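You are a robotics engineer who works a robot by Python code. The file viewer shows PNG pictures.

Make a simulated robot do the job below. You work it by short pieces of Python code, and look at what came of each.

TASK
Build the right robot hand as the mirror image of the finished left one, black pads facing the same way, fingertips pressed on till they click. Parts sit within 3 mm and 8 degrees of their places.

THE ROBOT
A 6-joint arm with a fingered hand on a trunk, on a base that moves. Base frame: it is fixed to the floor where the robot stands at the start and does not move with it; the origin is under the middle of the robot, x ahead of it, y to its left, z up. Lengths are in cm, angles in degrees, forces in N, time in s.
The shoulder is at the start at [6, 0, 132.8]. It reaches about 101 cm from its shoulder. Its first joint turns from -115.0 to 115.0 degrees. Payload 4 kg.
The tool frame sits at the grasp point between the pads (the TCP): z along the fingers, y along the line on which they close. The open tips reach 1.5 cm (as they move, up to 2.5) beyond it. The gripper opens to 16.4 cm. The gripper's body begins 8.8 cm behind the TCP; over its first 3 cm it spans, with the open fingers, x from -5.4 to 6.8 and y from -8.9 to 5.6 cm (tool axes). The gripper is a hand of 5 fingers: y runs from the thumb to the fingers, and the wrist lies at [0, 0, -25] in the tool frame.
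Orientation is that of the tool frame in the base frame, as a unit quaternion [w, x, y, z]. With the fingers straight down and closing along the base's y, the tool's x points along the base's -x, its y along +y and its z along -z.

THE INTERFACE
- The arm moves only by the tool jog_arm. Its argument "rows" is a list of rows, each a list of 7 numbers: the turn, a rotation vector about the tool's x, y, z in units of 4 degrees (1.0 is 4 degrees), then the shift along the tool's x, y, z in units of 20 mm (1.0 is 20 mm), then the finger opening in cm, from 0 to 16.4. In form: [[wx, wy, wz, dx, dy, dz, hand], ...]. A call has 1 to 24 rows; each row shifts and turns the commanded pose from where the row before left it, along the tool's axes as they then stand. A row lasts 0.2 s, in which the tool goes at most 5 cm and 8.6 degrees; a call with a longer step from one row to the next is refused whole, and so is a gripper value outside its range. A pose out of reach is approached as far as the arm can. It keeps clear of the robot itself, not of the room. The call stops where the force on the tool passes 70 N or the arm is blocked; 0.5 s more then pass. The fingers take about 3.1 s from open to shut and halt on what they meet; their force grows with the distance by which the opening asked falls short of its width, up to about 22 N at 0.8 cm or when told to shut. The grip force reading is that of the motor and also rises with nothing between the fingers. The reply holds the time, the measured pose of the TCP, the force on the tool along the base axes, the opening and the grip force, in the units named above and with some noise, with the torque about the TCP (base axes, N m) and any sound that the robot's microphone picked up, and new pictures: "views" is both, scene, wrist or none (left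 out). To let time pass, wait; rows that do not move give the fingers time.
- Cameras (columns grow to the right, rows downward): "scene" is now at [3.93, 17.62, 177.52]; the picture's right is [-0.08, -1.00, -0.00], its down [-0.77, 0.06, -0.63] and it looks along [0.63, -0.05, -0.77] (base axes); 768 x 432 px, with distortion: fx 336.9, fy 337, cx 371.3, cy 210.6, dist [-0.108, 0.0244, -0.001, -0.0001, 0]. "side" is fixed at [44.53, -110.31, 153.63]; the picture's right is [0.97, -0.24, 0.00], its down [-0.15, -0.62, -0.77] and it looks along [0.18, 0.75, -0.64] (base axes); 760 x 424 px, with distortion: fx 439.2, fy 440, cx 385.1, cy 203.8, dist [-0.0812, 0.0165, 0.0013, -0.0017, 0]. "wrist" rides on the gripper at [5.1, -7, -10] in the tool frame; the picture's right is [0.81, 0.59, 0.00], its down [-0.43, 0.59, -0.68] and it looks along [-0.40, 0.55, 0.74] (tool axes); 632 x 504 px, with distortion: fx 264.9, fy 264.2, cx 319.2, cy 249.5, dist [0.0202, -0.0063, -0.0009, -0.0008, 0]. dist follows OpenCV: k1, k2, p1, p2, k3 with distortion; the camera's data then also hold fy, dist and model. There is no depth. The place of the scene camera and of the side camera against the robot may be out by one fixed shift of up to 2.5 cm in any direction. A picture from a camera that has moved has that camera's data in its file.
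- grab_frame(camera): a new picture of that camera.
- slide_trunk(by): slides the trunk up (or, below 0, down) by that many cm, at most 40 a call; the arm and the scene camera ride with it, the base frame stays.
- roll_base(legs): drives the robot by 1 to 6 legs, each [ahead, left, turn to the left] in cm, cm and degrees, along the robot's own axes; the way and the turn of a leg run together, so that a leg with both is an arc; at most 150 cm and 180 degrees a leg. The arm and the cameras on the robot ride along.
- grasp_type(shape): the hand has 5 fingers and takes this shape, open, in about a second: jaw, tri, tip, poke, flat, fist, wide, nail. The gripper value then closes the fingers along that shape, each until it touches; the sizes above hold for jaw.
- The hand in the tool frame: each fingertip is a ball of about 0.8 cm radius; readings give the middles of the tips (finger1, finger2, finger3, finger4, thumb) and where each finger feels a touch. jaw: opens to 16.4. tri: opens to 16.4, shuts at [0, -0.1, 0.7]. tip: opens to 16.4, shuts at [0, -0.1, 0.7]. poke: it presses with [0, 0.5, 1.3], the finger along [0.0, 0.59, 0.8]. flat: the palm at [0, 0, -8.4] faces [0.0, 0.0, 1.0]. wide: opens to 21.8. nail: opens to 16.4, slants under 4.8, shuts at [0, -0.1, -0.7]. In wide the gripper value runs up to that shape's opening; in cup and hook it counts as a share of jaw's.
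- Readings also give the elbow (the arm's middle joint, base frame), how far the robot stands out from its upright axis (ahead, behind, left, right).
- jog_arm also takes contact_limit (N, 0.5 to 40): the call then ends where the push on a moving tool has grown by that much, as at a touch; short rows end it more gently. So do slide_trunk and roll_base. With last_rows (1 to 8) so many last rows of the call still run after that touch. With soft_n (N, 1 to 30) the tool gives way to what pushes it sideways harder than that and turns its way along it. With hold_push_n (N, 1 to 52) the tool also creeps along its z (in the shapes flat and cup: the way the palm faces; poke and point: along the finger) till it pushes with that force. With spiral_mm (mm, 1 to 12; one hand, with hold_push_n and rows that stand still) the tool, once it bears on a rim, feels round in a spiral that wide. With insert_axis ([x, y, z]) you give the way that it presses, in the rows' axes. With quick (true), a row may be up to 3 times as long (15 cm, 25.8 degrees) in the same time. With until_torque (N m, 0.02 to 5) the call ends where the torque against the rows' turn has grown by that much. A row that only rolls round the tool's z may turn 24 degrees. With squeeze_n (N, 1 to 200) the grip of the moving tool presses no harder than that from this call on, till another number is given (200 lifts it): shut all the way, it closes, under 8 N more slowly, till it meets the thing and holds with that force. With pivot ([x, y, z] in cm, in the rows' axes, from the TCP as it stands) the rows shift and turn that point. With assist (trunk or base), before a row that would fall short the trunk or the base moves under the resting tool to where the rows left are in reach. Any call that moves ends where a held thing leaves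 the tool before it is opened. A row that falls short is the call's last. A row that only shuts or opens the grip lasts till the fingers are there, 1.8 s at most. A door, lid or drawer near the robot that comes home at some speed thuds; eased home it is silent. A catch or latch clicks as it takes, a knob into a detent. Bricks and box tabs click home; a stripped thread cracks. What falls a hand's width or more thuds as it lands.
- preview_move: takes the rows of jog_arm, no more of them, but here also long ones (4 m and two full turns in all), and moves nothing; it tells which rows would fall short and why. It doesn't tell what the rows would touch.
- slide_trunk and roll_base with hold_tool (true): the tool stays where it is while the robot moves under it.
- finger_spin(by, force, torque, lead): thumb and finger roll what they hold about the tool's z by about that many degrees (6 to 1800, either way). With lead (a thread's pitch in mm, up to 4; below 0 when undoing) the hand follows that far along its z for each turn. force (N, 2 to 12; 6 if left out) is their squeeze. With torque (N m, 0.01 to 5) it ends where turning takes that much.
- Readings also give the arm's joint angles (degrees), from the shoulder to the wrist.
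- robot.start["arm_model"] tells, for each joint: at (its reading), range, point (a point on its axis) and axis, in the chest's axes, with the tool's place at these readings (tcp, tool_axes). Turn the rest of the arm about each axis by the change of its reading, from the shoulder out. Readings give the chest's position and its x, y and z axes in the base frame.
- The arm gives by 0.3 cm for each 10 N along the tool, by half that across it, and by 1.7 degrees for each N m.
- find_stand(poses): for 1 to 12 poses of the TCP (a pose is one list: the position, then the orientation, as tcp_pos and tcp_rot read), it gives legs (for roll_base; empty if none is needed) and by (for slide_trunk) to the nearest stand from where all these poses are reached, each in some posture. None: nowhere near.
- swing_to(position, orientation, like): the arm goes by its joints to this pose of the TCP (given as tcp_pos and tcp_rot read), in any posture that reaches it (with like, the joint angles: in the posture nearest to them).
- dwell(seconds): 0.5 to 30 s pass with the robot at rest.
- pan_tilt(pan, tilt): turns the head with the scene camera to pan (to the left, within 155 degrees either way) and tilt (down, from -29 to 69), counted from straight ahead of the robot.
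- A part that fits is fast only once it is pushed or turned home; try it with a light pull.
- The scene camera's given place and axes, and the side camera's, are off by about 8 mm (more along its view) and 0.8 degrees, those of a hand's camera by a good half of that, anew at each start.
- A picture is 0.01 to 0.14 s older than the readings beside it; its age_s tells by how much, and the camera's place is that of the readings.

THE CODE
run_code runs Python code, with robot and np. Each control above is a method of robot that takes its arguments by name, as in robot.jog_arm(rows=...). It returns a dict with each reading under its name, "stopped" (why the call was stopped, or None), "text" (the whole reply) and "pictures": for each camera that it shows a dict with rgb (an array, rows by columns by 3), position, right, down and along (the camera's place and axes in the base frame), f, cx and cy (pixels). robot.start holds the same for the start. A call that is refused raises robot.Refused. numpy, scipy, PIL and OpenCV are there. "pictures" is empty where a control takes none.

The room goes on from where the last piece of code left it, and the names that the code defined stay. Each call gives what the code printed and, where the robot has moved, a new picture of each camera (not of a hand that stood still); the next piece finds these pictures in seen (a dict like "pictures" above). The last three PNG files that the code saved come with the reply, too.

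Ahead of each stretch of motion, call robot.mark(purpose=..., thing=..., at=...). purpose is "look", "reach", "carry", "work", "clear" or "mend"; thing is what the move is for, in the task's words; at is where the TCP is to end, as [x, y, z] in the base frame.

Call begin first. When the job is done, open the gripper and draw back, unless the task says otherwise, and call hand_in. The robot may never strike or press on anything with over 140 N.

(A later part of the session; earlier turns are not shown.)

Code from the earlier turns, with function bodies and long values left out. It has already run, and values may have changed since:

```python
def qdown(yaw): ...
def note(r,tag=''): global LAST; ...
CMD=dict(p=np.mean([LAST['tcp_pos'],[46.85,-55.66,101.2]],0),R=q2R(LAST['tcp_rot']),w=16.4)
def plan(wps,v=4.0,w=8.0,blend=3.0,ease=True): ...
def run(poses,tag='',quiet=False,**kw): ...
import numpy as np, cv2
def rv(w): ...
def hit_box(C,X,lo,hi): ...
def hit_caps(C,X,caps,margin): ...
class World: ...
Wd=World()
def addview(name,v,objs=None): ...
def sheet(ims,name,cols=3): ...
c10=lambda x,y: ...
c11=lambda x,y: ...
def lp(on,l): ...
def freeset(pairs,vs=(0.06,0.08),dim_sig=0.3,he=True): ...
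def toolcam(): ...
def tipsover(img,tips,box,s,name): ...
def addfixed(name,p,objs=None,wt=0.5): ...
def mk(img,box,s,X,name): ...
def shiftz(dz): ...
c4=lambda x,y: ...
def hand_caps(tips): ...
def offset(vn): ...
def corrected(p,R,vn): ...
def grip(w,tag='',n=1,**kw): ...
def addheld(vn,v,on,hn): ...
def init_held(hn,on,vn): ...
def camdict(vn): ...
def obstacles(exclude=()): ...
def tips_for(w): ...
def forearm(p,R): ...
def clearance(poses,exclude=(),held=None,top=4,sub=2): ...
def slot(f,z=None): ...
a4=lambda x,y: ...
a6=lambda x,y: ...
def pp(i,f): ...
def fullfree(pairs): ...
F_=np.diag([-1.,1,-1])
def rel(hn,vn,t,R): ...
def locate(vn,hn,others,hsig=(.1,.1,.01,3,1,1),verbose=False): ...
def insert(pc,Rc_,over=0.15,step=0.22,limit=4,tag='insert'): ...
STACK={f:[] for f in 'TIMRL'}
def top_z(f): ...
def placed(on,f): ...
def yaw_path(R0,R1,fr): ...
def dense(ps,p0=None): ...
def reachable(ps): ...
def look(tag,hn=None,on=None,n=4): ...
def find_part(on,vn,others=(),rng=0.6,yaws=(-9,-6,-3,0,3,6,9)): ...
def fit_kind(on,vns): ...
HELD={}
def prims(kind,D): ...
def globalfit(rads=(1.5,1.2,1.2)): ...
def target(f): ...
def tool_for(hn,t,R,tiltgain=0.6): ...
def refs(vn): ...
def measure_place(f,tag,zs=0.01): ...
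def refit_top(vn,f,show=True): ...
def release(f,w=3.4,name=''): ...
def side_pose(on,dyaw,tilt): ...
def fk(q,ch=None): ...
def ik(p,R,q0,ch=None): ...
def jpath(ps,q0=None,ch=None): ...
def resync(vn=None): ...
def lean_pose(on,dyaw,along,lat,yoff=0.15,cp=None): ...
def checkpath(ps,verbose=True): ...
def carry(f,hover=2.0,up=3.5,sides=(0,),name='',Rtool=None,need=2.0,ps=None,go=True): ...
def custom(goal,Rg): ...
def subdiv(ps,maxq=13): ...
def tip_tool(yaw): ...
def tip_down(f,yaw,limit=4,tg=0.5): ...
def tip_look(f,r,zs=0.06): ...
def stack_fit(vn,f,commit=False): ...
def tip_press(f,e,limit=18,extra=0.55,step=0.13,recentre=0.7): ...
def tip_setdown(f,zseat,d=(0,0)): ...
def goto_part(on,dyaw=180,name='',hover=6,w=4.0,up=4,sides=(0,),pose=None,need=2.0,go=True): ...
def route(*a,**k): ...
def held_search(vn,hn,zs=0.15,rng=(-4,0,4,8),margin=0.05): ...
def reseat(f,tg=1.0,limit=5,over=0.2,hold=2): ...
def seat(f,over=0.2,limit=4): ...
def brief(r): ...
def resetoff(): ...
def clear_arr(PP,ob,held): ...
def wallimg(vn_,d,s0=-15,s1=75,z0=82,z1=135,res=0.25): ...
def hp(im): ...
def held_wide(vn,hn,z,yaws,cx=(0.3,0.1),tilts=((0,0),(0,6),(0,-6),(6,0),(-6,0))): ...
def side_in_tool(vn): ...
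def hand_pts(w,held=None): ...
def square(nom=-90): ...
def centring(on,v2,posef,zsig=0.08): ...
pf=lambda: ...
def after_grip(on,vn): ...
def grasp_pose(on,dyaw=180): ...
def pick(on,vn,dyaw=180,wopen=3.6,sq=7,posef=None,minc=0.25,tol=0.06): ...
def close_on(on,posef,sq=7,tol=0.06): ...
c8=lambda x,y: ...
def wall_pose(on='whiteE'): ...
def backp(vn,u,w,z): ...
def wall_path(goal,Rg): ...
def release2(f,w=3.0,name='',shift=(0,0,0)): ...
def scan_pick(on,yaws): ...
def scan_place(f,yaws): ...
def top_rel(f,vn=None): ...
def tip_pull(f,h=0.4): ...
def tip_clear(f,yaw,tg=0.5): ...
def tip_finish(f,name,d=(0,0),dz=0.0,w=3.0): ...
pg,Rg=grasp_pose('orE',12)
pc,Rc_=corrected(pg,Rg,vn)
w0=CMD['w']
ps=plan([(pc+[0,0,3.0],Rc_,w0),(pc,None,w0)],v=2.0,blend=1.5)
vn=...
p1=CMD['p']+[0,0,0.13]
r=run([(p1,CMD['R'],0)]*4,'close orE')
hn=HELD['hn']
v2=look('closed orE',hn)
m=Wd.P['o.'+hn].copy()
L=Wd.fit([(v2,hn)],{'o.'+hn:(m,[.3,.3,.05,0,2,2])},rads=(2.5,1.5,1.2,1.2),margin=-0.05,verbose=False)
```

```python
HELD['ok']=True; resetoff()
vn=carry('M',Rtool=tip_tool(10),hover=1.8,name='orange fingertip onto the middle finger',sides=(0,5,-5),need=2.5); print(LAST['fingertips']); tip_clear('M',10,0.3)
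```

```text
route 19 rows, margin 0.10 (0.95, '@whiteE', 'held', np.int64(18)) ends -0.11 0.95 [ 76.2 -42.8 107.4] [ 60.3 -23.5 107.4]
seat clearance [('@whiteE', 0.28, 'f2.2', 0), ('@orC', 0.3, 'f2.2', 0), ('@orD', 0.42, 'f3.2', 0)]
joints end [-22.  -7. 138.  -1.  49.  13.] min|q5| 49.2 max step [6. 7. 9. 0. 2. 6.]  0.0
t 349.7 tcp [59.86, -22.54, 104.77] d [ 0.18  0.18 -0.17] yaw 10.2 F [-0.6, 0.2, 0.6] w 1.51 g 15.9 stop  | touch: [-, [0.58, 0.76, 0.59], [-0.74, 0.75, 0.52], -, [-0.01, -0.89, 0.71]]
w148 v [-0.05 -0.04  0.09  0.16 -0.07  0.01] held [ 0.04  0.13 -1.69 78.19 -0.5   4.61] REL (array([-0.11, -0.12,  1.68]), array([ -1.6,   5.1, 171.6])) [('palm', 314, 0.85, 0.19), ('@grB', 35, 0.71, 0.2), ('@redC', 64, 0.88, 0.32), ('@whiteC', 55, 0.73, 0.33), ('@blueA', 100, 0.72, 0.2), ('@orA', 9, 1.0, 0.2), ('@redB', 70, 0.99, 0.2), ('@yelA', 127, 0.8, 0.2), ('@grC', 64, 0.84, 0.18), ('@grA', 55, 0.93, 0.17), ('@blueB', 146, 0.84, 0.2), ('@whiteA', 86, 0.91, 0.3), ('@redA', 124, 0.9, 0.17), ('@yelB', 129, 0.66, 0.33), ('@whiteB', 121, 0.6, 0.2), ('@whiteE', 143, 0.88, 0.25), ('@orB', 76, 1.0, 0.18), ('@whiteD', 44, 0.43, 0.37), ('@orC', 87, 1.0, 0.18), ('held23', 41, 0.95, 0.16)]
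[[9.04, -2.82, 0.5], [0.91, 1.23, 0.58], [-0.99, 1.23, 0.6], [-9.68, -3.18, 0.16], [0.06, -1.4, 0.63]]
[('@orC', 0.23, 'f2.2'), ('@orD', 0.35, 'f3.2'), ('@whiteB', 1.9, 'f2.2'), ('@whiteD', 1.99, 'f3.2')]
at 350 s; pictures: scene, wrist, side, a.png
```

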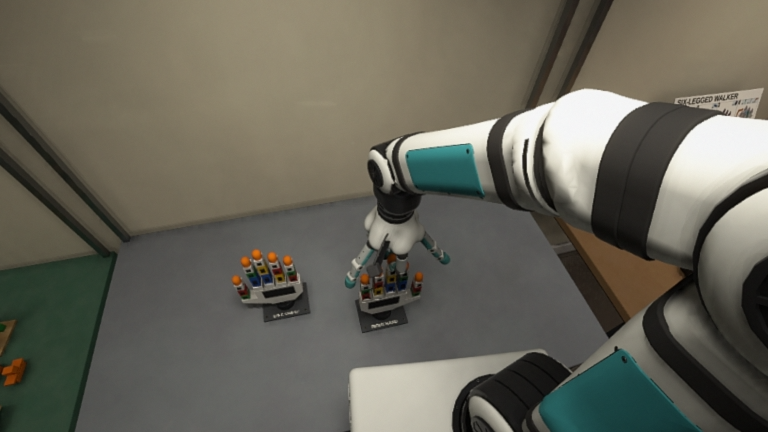

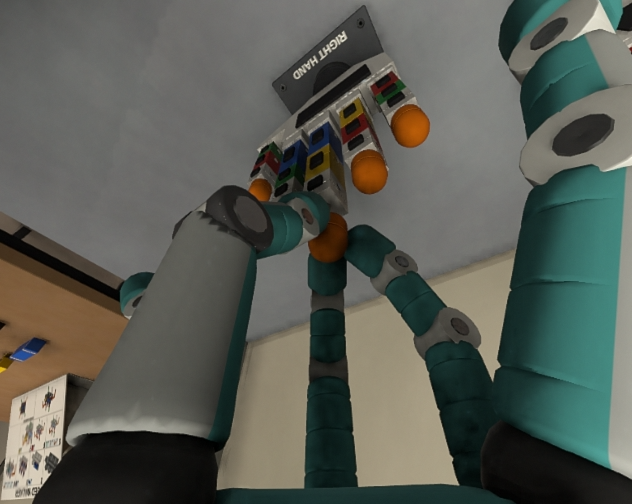

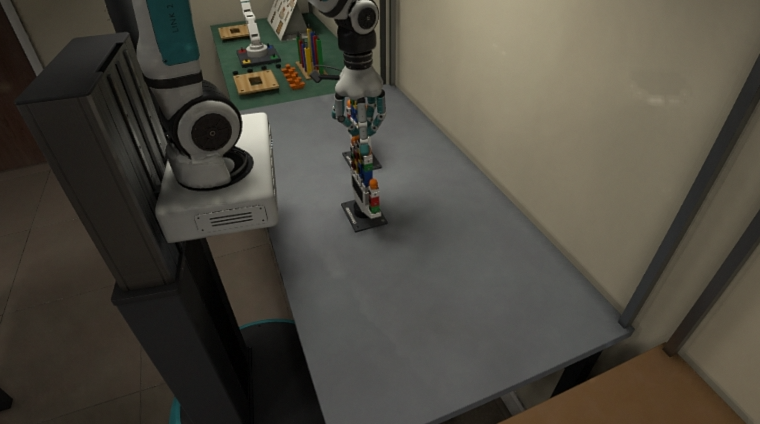

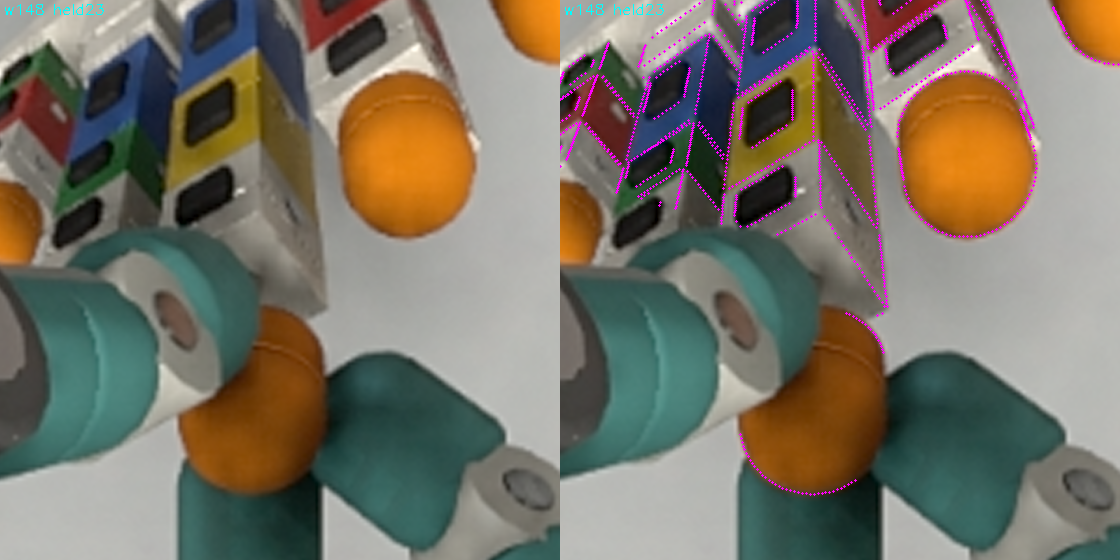

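```python
tip_clear('M',8.5,0.15); e=tip_down('M',8.5,tg=0.15); top_rel('M')
```

```text
[('@orC', 0.28, 'f2.2'), ('@orD', 0.3, 'f3.2'), ('@whiteB', 1.95, 'f2.2'), ('@whiteD', 1.95, 'f3.2')]
t 351.8 tcp [59.84, -22.89, 103.85] d [ 0.26 -0.03  0.74] yaw 8.4 F [-0.4, 1.1, 1.0] w 1.51 g 16.3 stop stopped in row 8: the force on the tool chang | touch: [-, [0.61, 0.84, 0.63], [-0.64, 0.79, 0.57], -, [0.0, -0.9, 0.57]]
w149 [-0.01  0.12 -1.6  78.19 -2.17  6.12] REL (array([-0.09,  0.14,  0.79]), array([ -3.7,   7.5, 169.7])) [('w149', 'held23', 63, 0.89, 0.27)] tool z over seat 0.70
0 (148, 0.84, 0.2) white moved [ 0.01 -0.03  0.06  0.53 -0.13  1.22] tip rel [-0.15  0.16  0.73]
0.2 (148, 0.85, 0.18) white moved [ 0.05 -0.05  0.15  0.33  0.07  1.32] tip rel [-0.2   0.19  0.64]
0.4 (148, 0.86, 0.15) white moved [ 0.09 -0.07  0.24  0.24  0.21  1.69] tip rel [-0.25  0.21  0.55]
at 352 s; pictures: scene, wrist, side, a.png
```

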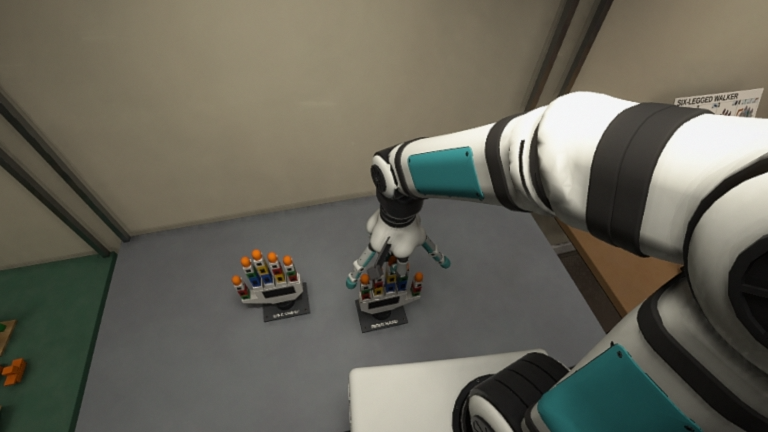

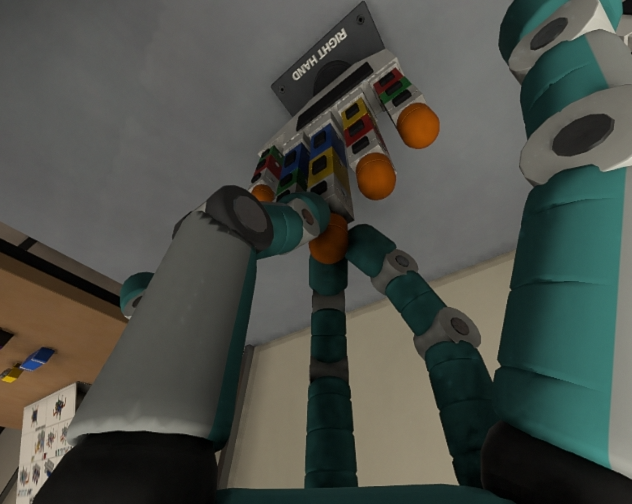

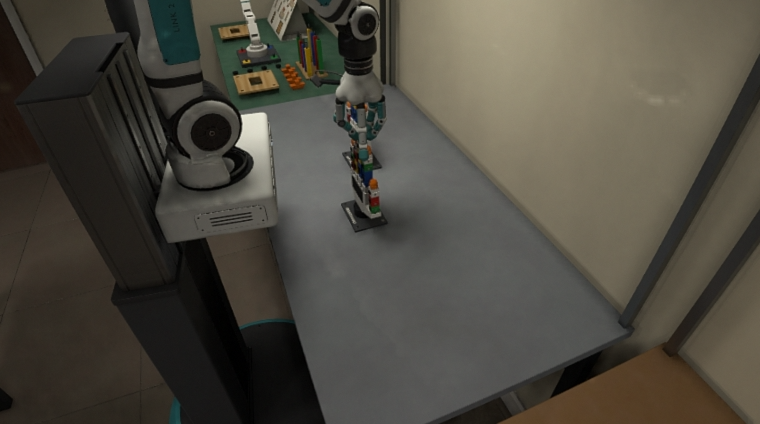

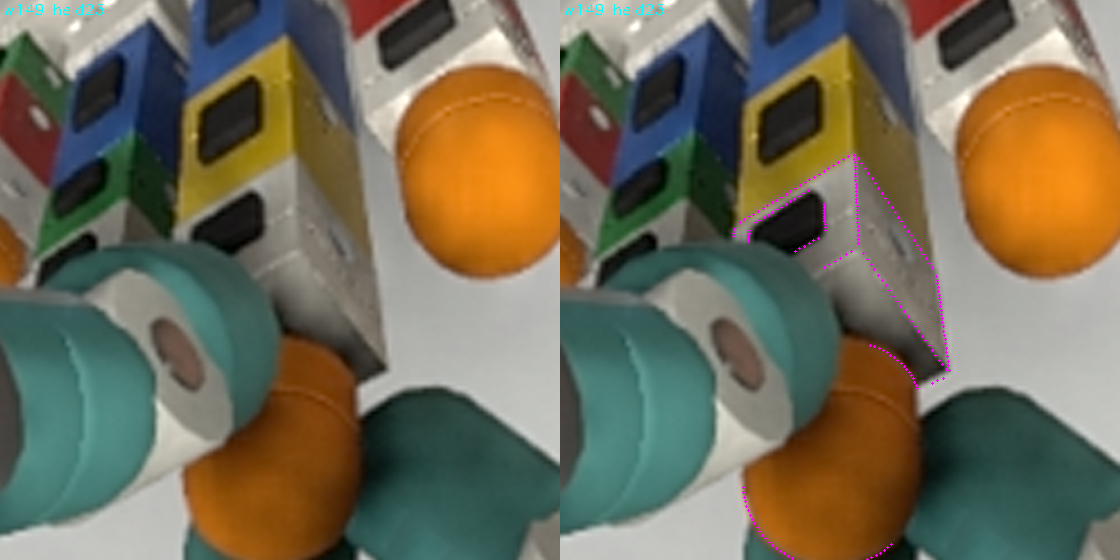

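```python
ims=[Wd.show(v_,[h_],size=420,half=36,centre=(330,234),gain=2.0,draw=0) for v_,h_ in (('w147','held23'),('w148','held23'),('w149','held23'),('w140','held22'),('w128','held20'),('w111','held18'))]
sheet(ims,'a.png',3)
hn=HELD['hn']; vn=HELD['vn']; o0=Wd.P['o.'+hn].copy(); t,R=target('M')
for z in (-1.55,-1.65,-1.75):
  for sg in (0.3,2,6):
    Wd.P['o.'+hn][:]=[0,0.1,z,78,0,0]
    L=Wd.fit([(vn,hn)],{'o.'+hn:(np.array([0,0.1,z,78,0,0.]),[.3,.3,.01,0,sg,sg])},rads=(3,2.5,2,1.5,1.2),margin=-0.15,verbose=False)
    print(z,sg,np.round(Wd.P['o.'+hn],2),L[0][2:],rel(hn,vn,t,R))
Wd.P['o.'+hn][:]=o0; print(LAST['fingertips'])
```

```text
-1.55 0.3 [ 0.08  0.12 -1.55 78.    0.03  0.05] (76, 0.7, 0.22) (array([-0.1 ,  0.23,  0.84]), array([  0.6,  -1. , 169.7]))
-1.55 2 [-0.01  0.09 -1.55 78.   -0.98  4.33] (74, 0.85, 0.3) (array([-0.07,  0.13,  0.84]), array([ -1.7,   5.1, 169.6]))
-1.55 6 [-0.05  0.02 -1.55 78.   -5.14  6.65] (74, 0.89, 0.17) (array([0.  , 0.1 , 0.84]), array([ -8.2,   7.8, 169.3]))
-1.65 0.3 [ 0.14  0.21 -1.65 78.    0.01  0.06] (68, 0.65, 0.15) (array([-0.19,  0.28,  0.74]), array([  0.5,  -1. , 169.7]))
-1.65 2 [ 0.06  0.21 -1.65 78.    0.31  3.83] (67, 0.72, 0.22) (array([-0.19,  0.2 ,  0.74]), array([  0.3,   4.6, 169.6]))
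-1.65 6 [-0.02  0.1  -1.65 78.   -5.89  8.31] (64, 0.84, 0.2) (array([-0.07,  0.13,  0.74]), array([ -9.6,  10.1, 169.1]))
-1.75 0.3 [ 0.07  0.22 -1.75 78.    0.    0.04] (64, 0.42, 0.24) (array([-0.19,  0.22,  0.64]), array([  0.5,  -1.1, 169.7]))
-1.75 2 [ 0.13  0.31 -1.75 78.    0.82  3.39] (61, 0.7, 0.14) (array([-0.29,  0.27,  0.64]), array([  1.1,   4. , 169.6]))
-1.75 6 [ 0.03  0.23 -1.75 78.   -4.01  8.84] (61, 0.7, 0.2) (array([-0.2 ,  0.18,  0.64]), array([ -6.9,  11.2, 169.2]))
[[9.04, -2.82, 0.5], [0.91, 1.23, 0.58], [-0.91, 1.26, 0.62], [-9.68, -3.18, 0.16], [0.06, -1.4, 0.63]]
at 352 s; pictures: a.png
```

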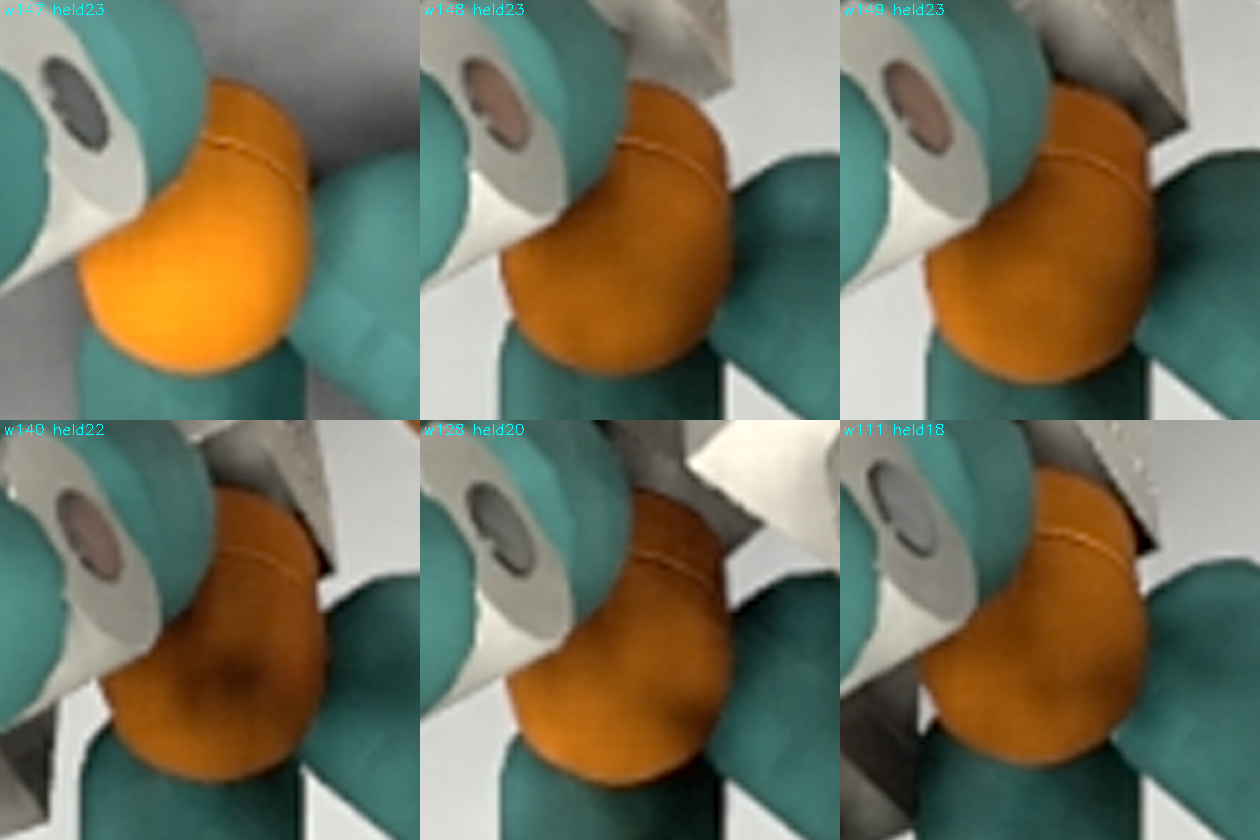

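```python
Wd.P['o.'+hn][:]=[0.03,0.15,-1.6,78,-0.5,4.0]; t,R=target('M'); print(rel(hn,vn,t,R)); o=Wd.P['o.'+hn]; tg=0.45
tip_clear('M',8.5,tg)
Wd.views[vn]['cmd']=(CMD['p'].copy(),CMD['R'].copy())
Rt=qdown(8.5)@F_@rv([o[4]*tg,o[5]*tg,0]).T@F_; pt=t-Rt@F_@o[:3]; pc,Rc_=corrected(pt,Rt,vn); dp,dr=offset(vn); h=CMD['p'][2]-pc[2]; HELD.update(pc=pc,Rc=Rc_,dp=dp)
print('shift',np.round(Wd.pose('palm')[1].T@(pc-CMD['p']),2),'h %.2f'%h,np.round(dp,2))
robot.mark(purpose='mend',thing='orange fingertip onto the middle finger: centre it on the peg',at=[round(float(x),1) for x in pt+[0,0,0.5]])
ps=[(CMD['p']+[0,0,0.18],CMD['R'],0),(pc+[0,0,h+0.2],Rc_,0),(pc+[0,0,h+0.15],Rc_,0)]+[(pc+[0,0,x],Rc_,0) for x in (0.78,0.62,0.46,0.3,0.15,0.0,-0.15)]
r=run(ps,'tip down',contact_limit=4); e=tip_look('M',r); top_rel('M')
```

```text
(array([-0.13,  0.18,  0.79]), array([ -0.9,   4.7, 169.6]))
[('@orC', 0.2, 'f2.2'), ('@orD', 0.26, 'f3.2'), ('@whiteB', 1.85, 'f2.2'), ('@whiteD', 1.89, 'f3.2')]
shift [ 0.12 -0.21 -0.79] h 0.79 [ 0.25 -0.02 -0.04]
t 354.0 tcp [59.74, -22.67, 103.58] d [0.31 0.01 0.59] yaw 8.4 F [-0.9, -0.1, 0.8] w 1.52 g 15.9 stop stopped in row 8: the force on the tool chang | touch: [-, [0.46, 0.78, 0.47], [-0.8, 0.64, 0.61], -, [-0.16, -0.89, 0.62]]
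w150 [ 0.01  0.03 -1.52 78.   -1.18  6.34] REL (array([ 0.04, -0.07,  0.64]), array([ -2.1,   6.6, 169.5])) [('w150', 'held23', 62, 0.84, 0.18)] tool z over seat 0.57
0 (117, 0.82, 0.17) white moved [ 0.01 -0.07  0.08 -1.28 -0.31  0.37] tip rel [ 0.01 -0.01  0.56]
0.2 (117, 0.8, 0.15) white moved [ 0.05 -0.09  0.17 -1.43 -0.11  0.57] tip rel [-0.04  0.01  0.47]
0.4 (117, 0.8, 0.09) white moved [ 0.1  -0.12  0.29 -1.58 -0.07  0.75] tip rel [-0.1   0.04  0.36]
at 354 s; pictures: scene, wrist, side, a.png
```

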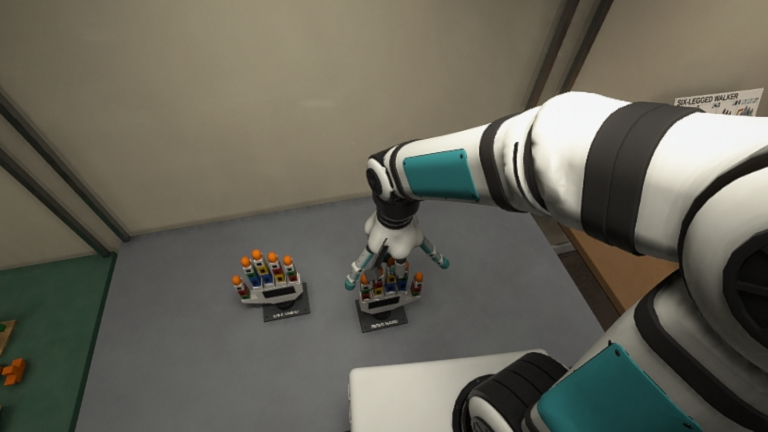

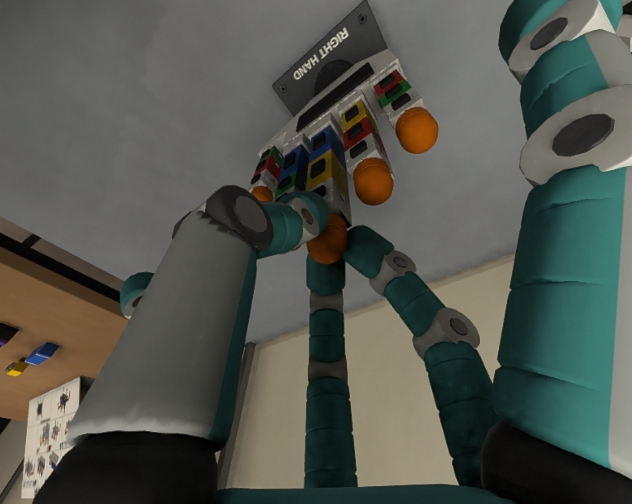

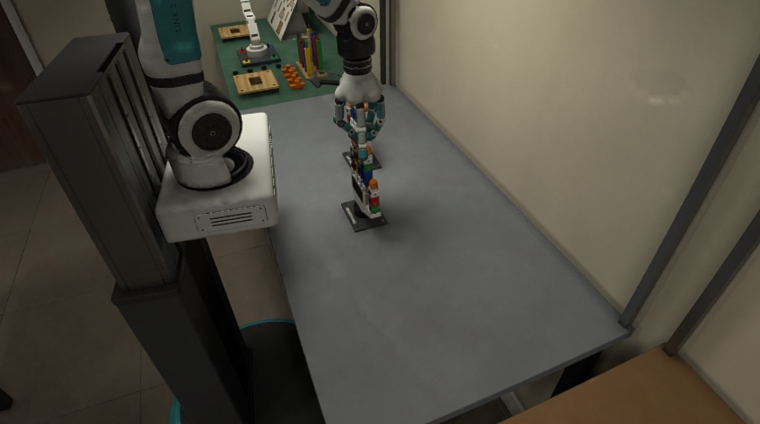

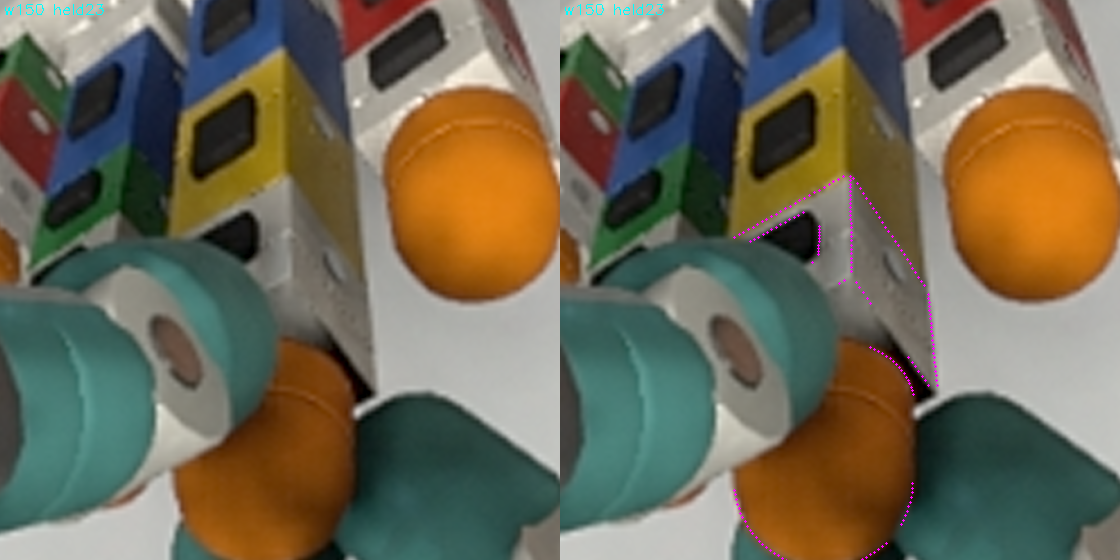

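```python
e=tip_press('M',e,extra=0.45)
if 'snap' in LAST['text']: e=tip_pull('M')
```

```text
t 356.0 tcp [59.76, -22.88, 103.06] d [ 0.29 -0.16  0.47] yaw 8.4 F [0.7, 0.1, 14.9] w 1.61 g 16.3 stop  | touch: [-, [0.61, 0.77, 0.65], [-0.76, 0.79, 0.78], -, [-0.17, -1.04, 0.51]] | heard: snap
w151 [-0.03 -0.03 -1.36 78.   -1.49  7.45] REL (array([ 0.05, -0.04,  0.18]), array([ -2.3,   8.3, 169.5])) [('w151', 'held23', 64, 0.89, 0.15)] tool z over seat -0.06
t 357.1 tcp [59.6, -22.74, 103.35] d [ 0.13 -0.02 -0.14] yaw 8.4 F [-0.3, 0.5, 0.3] w 1.6 g 16.6 stop  | touch: [-, [0.62, 0.74, 0.42], [-0.79, 0.78, 0.63], -, [-0.05, -0.94, 0.62]]
w152 [-0.07 -0.04 -1.4  78.   -1.51  7.43] REL (array([ 0.17, -0.1 ,  0.49]), array([ -2.8,   8.1, 169.5])) [('w152', 'held23', 66, 0.86, 0.17)] tool z over seat 0.29
0 (96, 0.85, 0.09) white moved [-0.    0.04  0.13 -0.95  0.15  0.71] tip rel [ 0.15 -0.13  0.36]
0.2 (96, 0.86, 0.07) white moved [ 0.05  0.    0.25 -1.13  0.08  0.91] tip rel [ 0.08 -0.1   0.23]
0.4 (98, 0.85, 0.07) white moved [ 0.1  -0.03  0.36 -1.31  0.02  1.09] tip rel [ 0.02 -0.07  0.12]
at 357 s; pictures: scene, wrist, side, a.png
```

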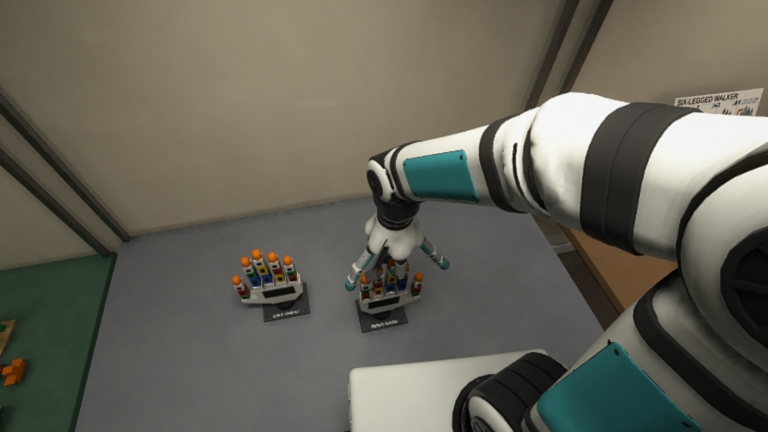

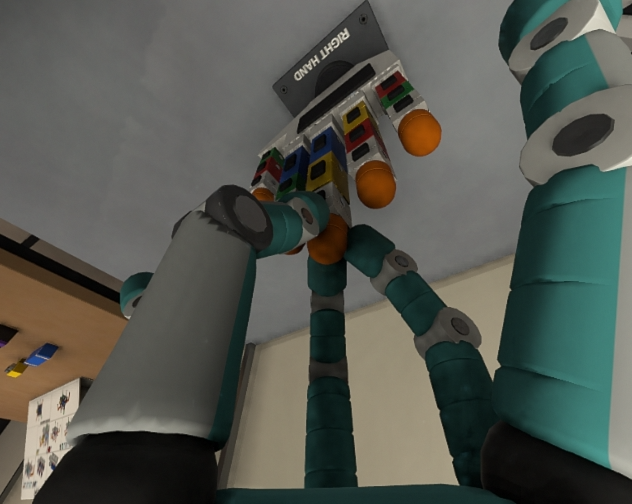

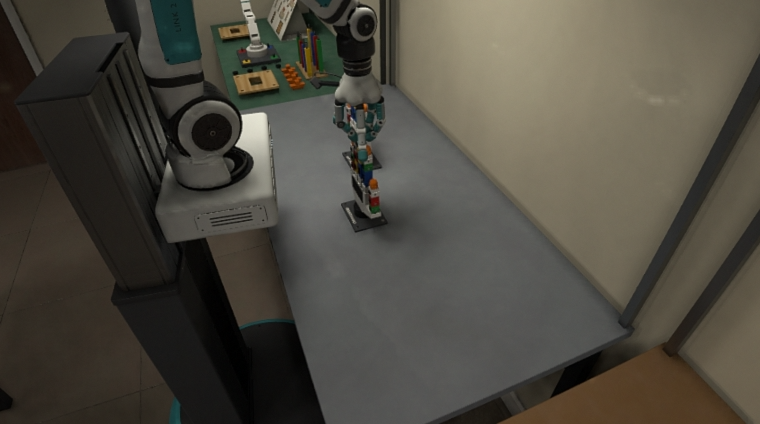

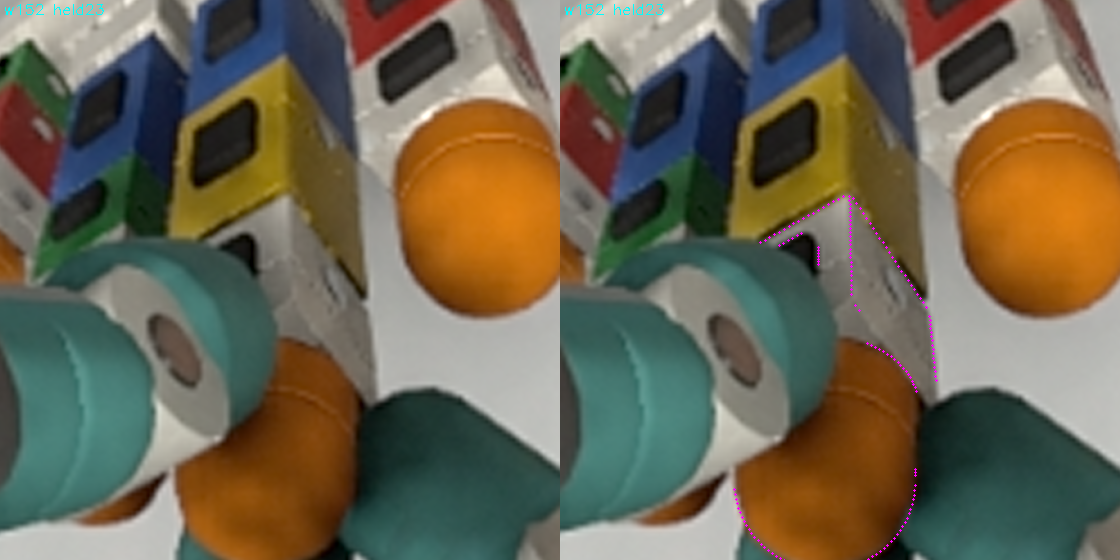

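```python
vn=tip_finish('M','orange fingertip on the middle finger',d=(-0.07,0.04),dz=0.1,w=3.0); print(LAST['fingertips'])
print(clearance([(Wd.tool(vn)[0]+[0,0,h],Wd.tool(vn)[1],3.0) for h in (0,0.5,1,2,3)],top=4,sub=1))
sheet([Wd.show(vn,STACK['M'],size=600,half=62,centre=(330,205),gain=1.7,draw=d) for d in (0,1)],'b.png',2)
```

```text
t 357.9 tcp [59.79, -22.85, 103.13] d [ 0.25 -0.1   0.04] yaw 8.4 F [-0.1, -0.1, 1.4] w 1.61 g 16.2 stop  | touch: [-, [0.61, 0.73, 0.49], [-0.67, 0.87, 0.5], -, [-0.14, -0.88, 0.49]]
t 359.4 tcp [59.83, -22.9, 103.01] d [ 0.29 -0.15 -0.08] yaw 8.4 F [0.4, -0.3, 0.4] w 3.15 g 0.0 stop  | mean force: [0.06, 0.11, 1.44]
placed @orE [ 0.    1.49 23.58  0.   -0.31  0.14] v [-0.04  0.1   0.05] [('@blueB', 142, 0.84, 0.2), ('@yelB', 127, 0.98, 0.07), ('@whiteE', 105, 0.8, 0.2), ('@orE', 91, 0.56, 0.27)]
[[-0.03  1.42 13.3  -0.29  0.24  0.64]
 [ 0.02  1.42 17.75 -1.42 -0.22 -0.17]
 [ 0.03  1.43 21.32 -2.62  0.11 -0.17]
 [ 0.    1.49 23.58  0.   -0.31  0.14]]
[[10.99, -3.57, -0.86], [1.26, 1.79, 0.71], [-1.35, 1.98, 0.66], [-11.1, -3.69, -0.93], [-0.08, -2.28, 0.63]]
[('@orE', (0.12, 'f3.2', 0)), ('@orD', (0.32, 'f3.2', 0)), ('@orC', (0.35, 'f2.2', 0)), ('@whiteE', (0.4, 'f2.2', 0))]
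at 359 s; pictures: scene, wrist, side, b.png
```

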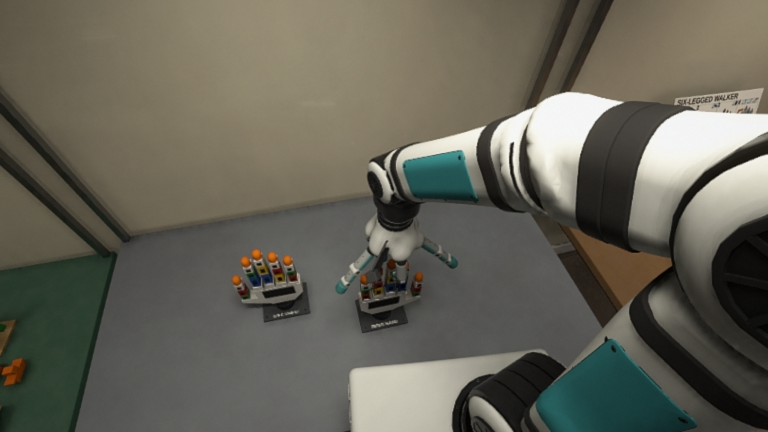

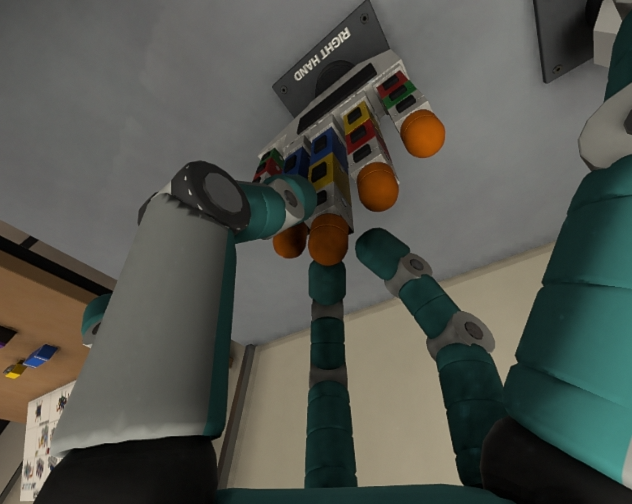

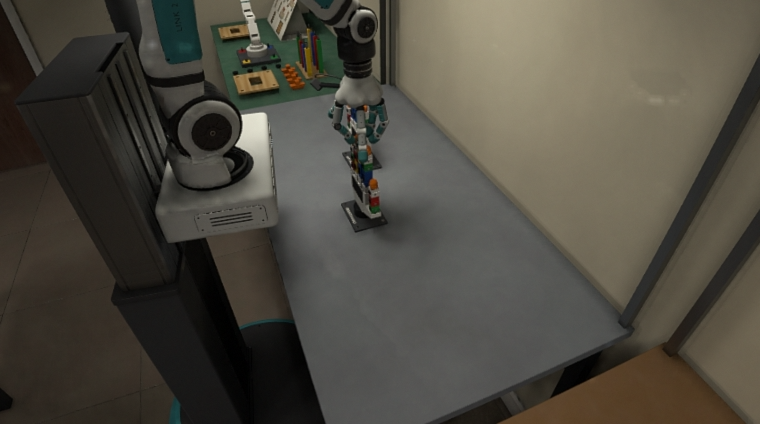

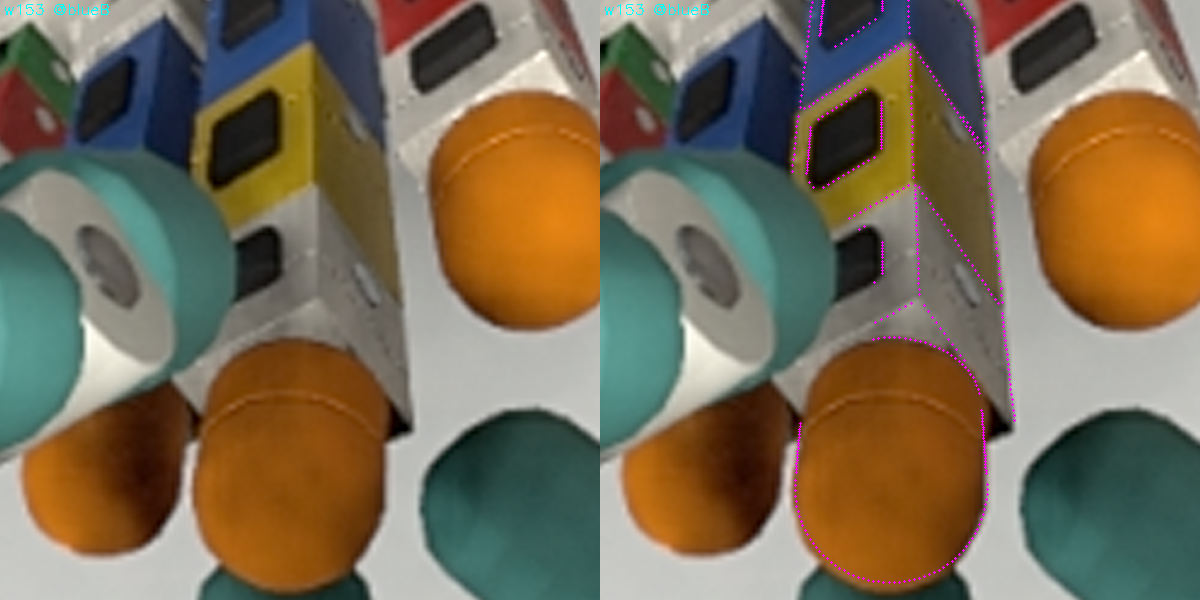

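```python
def tipfit(n,views,sg=10):
    o0=Wd.P['o.'+n].copy(); res=[]
    for a,b in ((0,0),(5,0),(-5,0),(0,5),(0,-5),(5,5),(-5,5),(5,-5),(-5,-5)):
        Wd.P['o.'+n][:]=np.r_[o0[:4],a,b]
        L=Wd.fit([(v_,n) for v_ in views],{'o.'+n:(np.r_[o0[:4],0,0],[.15,.15,.06,0,sg,sg])},rads=(3,2.5,1.5,1.2),margin=-0.1,verbose=False)
        res.append((np.mean([l[3] for l in L]),[l[2:] for l in L],Wd.P['o.'+n].copy()))
    res.sort(key=lambda x:-x[0]); print(n,[(x[1],np.round(x[2],2)) for x in res[:2]]); Wd.P['o.'+n][:]=res[0][2]
tipfit('@orE',['w153']); tipfit('@orC',['w143']); tipfit('@orC',['w153']); tipfit('@orD',['w131']); tipfit('@orB',['w114']); tipfit('@orB',['w153'])
sheet([Wd.show('w153',['@orE','@whiteE'],size=600,half=36,centre=(330,232),gain=2.0,draw=d) for d in (0,1)],'b.png',2)
```

```text
@orE [([(104, 0.95, 0.19)], array([ 0.06,  1.37, 23.67,  0.  , -7.74, -2.96])), ([(104, 0.95, 0.2)], array([ 0.06,  1.37, 23.67,  0.  , -7.66, -2.85]))]
@orC [([(101, 0.98, 0.17)], array([ 0.01, -1.4 , 21.64,  0.  , -1.08, -2.21])), ([(101, 0.98, 0.15)], array([ 0.01, -1.4 , 21.64,  0.  , -1.04, -2.19]))]
@orC [([(96, 1.0, 0.07)], array([-0.02, -1.38, 21.63,  0.  , -0.27, -0.83])), ([(96, 1.0, 0.08)], array([-0.02, -1.38, 21.63,  0.  , -0.28, -0.85]))]
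@orD [([(84, 0.93, 0.1)], array([-0.02,  4.14, 21.7 ,  0.  , -4.02, -2.12])), ([(84, 0.93, 0.1)], array([-0.02,  4.15, 21.69,  0.  , -3.78, -1.94]))]
@orB [([(90, 0.94, 0.17)], array([-0.05, -4.26, 19.23,  0.  , -1.62, -1.68])), ([(90, 0.94, 0.18)], array([-0.06, -4.26, 19.24,  0.  , -1.6 , -1.44]))]
@orB [([(86, 1.0, 0.17)], array([-0.02, -4.24, 19.29,  0.  ,  0.12, -1.49])), ([(86, 1.0, 0.16)], array([-0.02, -4.24, 19.28,  0.  ,  0.16, -1.58]))]
at 359 s; pictures: b.png
```

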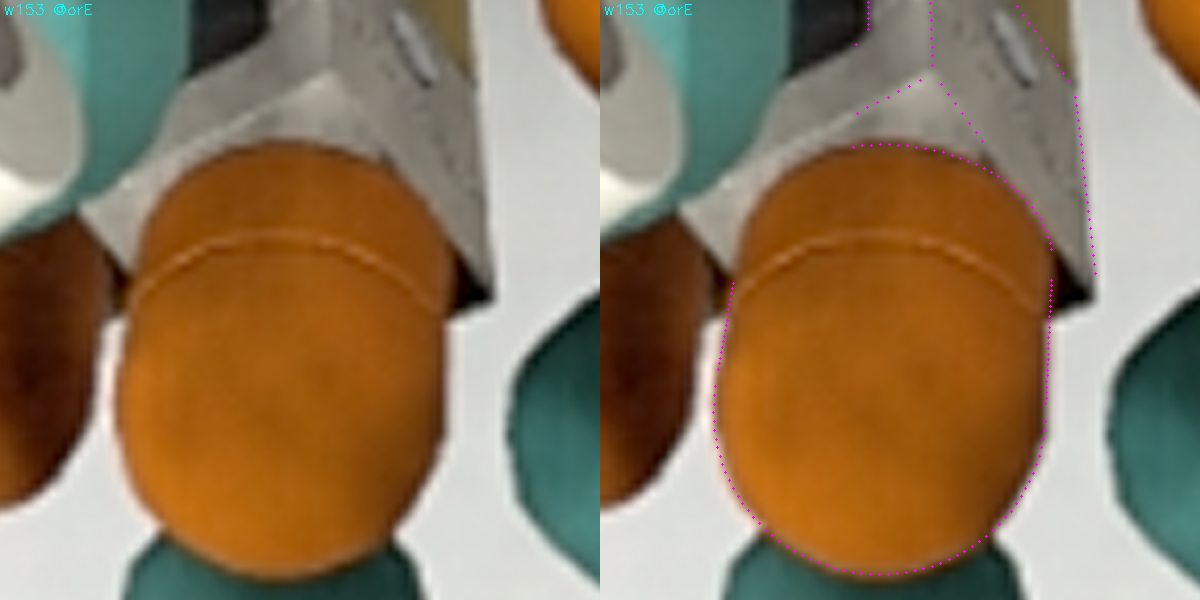

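```python
tp,Rp=Wd.pose('palm'); tE_,RE_=Wd.pose('@orE'); tiltv=Rp@np.array([-7.2,-2.0,0])   # world rotation vector of the tip's lean
Rg=rv(0.45*tiltv)@qdown(8.5); pg=tE_+RE_@[0,0,1.0]-0.7*Rg[:,2]
base=target('M')[0]*0+Wd.pose('@whiteE')[0]+[0,0,2.24]
Rf=rv(-1.15*tiltv)@Rg; pf=base+rv(-1.15*tiltv)@(pg-base)-[0,0,0.12]
for nm,(p_,R_) in (('grip',(pg,Rg)),('end',(pf,Rf))):
    print(nm,np.round(p_,2),[[(x[0],)+x[1][:2] for x in clearance([(p_,R_,w)],exclude=STACK['M'],top=3,sub=1)] for w in (2.2,3.0)],np.round(jpath([(p_,R_,2)]),1))
print(np.round(Wd.tool(vn)[0],2),offset(vn))
pc,Rc_=corrected(pg,Rg,vn)
ps=plan([(pc,Rc_,CMD['w'])],v=0.4,w=3,ease=False)
if checkpath(ps):
    robot.mark(purpose='mend',thing='straighten the orange fingertip on the middle finger',at=[round(float(x),1) for x in pg])
    r=run(ps,'regrip'); print(r['fingertips'])
    v2=look('regrip'); locate(v2,None,[o for o in refs(v2) if o!='@orE']); p_,R_=Wd.tool(v2); print('err',np.round(R_.T@(pg-p_),2))
    tipfit('@orE',['w153',v2]); tipfit('@orC',['w153',v2])
    sheet([Wd.show(v2,['@orE','@whiteE'],size=500,half=50,centre=(330,228),gain=2.0,draw=d) for d in (0,1)],'b.png',2)
```

```text
Traceback (most recent call last):
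  File "code155", line 3, in <module>
    base=target('M')[0]*0+Wd.pose('@whiteE')[0]+[0,0,2.24]
         ~~~~~~^^^^^
  File "code29", line 5, in target
    return t+R@[0,0,Wd.D()['H'+Wd.kind[n]]], Wd.pose('palm')[1]@rz(o[3]*0.7)
                    ~~~~~~^^^^^^^^^^^^^^^^
KeyError: 'Horange'
at 359 s; pictures: none, as the robot has not moved
```

```python
base=Wd.pose('@whiteE')[0]+[0,0,2.24]
Rf=rv(-1.15*tiltv)@Rg; pf=base+rv(-1.15*tiltv)@(pg-base)-[0,0,0.12]
ok=True
for nm,(p_,R_) in (('grip',(pg,Rg)),('end',(pf,Rf))):
    cc=[[(x[0],)+x[1][:2] for x in clearance([(p_,R_,w)],exclude=STACK['M'],top=3,sub=1)] for w in (2.2,3.0)]; ok&=min(c[0][1] for c in cc)>0.08
    print(nm,np.round(p_,2),cc,np.round(jpath([(p_,R_,2)]),1))
print(np.round(Wd.tool(vn)[0],2),offset(vn))
pc,Rc_=corrected(pg,Rg,vn)
ps=plan([(pc,Rc_,CMD['w'])],v=0.4,w=3,ease=False)
if ok and checkpath(ps):
    robot.mark(purpose='mend',thing='straighten the orange fingertip on the middle finger',at=[round(float(x),1) for x in pg])
    r=run(ps,'regrip'); print(r['fingertips'])
    v2=look('regrip'); locate(v2,None,[o for o in refs(v2) if o!='@orE']); p_,R_=Wd.tool(v2); print('err',np.round(R_.T@(pg-p_),2))
    tipfit('@orE',['w153',v2]); tipfit('@orC',['w153',v2])
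    sheet([Wd.show(v2,['@orE','@whiteE'],size=500,half=50,centre=(330,228),gain=2.0,draw=d) for d in (0,1)],'b.png',2)
```

```text
grip [ 59.86 -22.87 103.3 ] [[('@orD', 0.36, 'f3.2'), ('@orC', 0.57, 'f2.2'), ('@whiteD', 2.02, 'f3.2')], [('@orD', 0.41, 'f3.2'), ('@orC', 0.62, 'f2.2'), ('@whiteD', 2.08, 'f3.2')]] [[-18.3  -4.  137.8   4.7  46.5   6.4   0. ]]
end [ 59.75 -22.62 103.18] [[('@orC', 0.31, 'f2.2'), ('@orD', 0.51, 'f3.2'), ('@whiteB', 2.0, 'f2.2')], [('@orC', 0.37, 'f2.2'), ('@orD', 0.55, 'f3.2'), ('@whiteB', 2.03, 'f2.2')]] [[-25.2  -3.9 138.1  -7.1  46.1  21.6   0. ]]
[ 59.76 -22.77 103.04] (array([ 0.21748903, -0.018851  , -0.04841492]), array([-0.11451664,  0.01768592, -0.01963038]))
joints end [-18.  -4. 138.   5.  47.   6.] min|q5| 46.1 max step [2. 0. 0. 4. 0. 5.]  0.0
t 360.3 tcp [59.83, -23.05, 103.25] d [ 0.19 -0.2  -0.1 ] yaw 8.3 F [-0.1, 0.9, 0.4] w 3.15 g 0.1 stop  | 
[[11.33, -3.62, -1.1], [1.26, 1.79, 0.71], [-1.35, 1.98, 0.66], [-11.29, -3.64, -1.14], [-0.08, -2.28, 0.63]]
err [0.04 0.   0.02]
@orE [([(104, 0.97, 0.21), (96, 0.94, 0.16)], array([ 0.06,  1.38, 23.7 ,  0.  , -6.77, -1.97])), ([(104, 0.97, 0.23), (96, 0.93, 0.18)], array([ 0.06,  1.38, 23.7 ,  0.  , -6.55, -1.77]))]
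@orC [([(96, 1.0, 0.08), (93, 0.99, 0.09)], array([-0.02, -1.38, 21.62,  0.  , -0.25, -1.14])), ([(96, 1.0, 0.08), (93, 0.99, 0.08)], array([-0.02, -1.38, 21.62,  0.  , -0.23, -1.09]))]
at 360 s; pictures: scene, wrist, side, b.png
```

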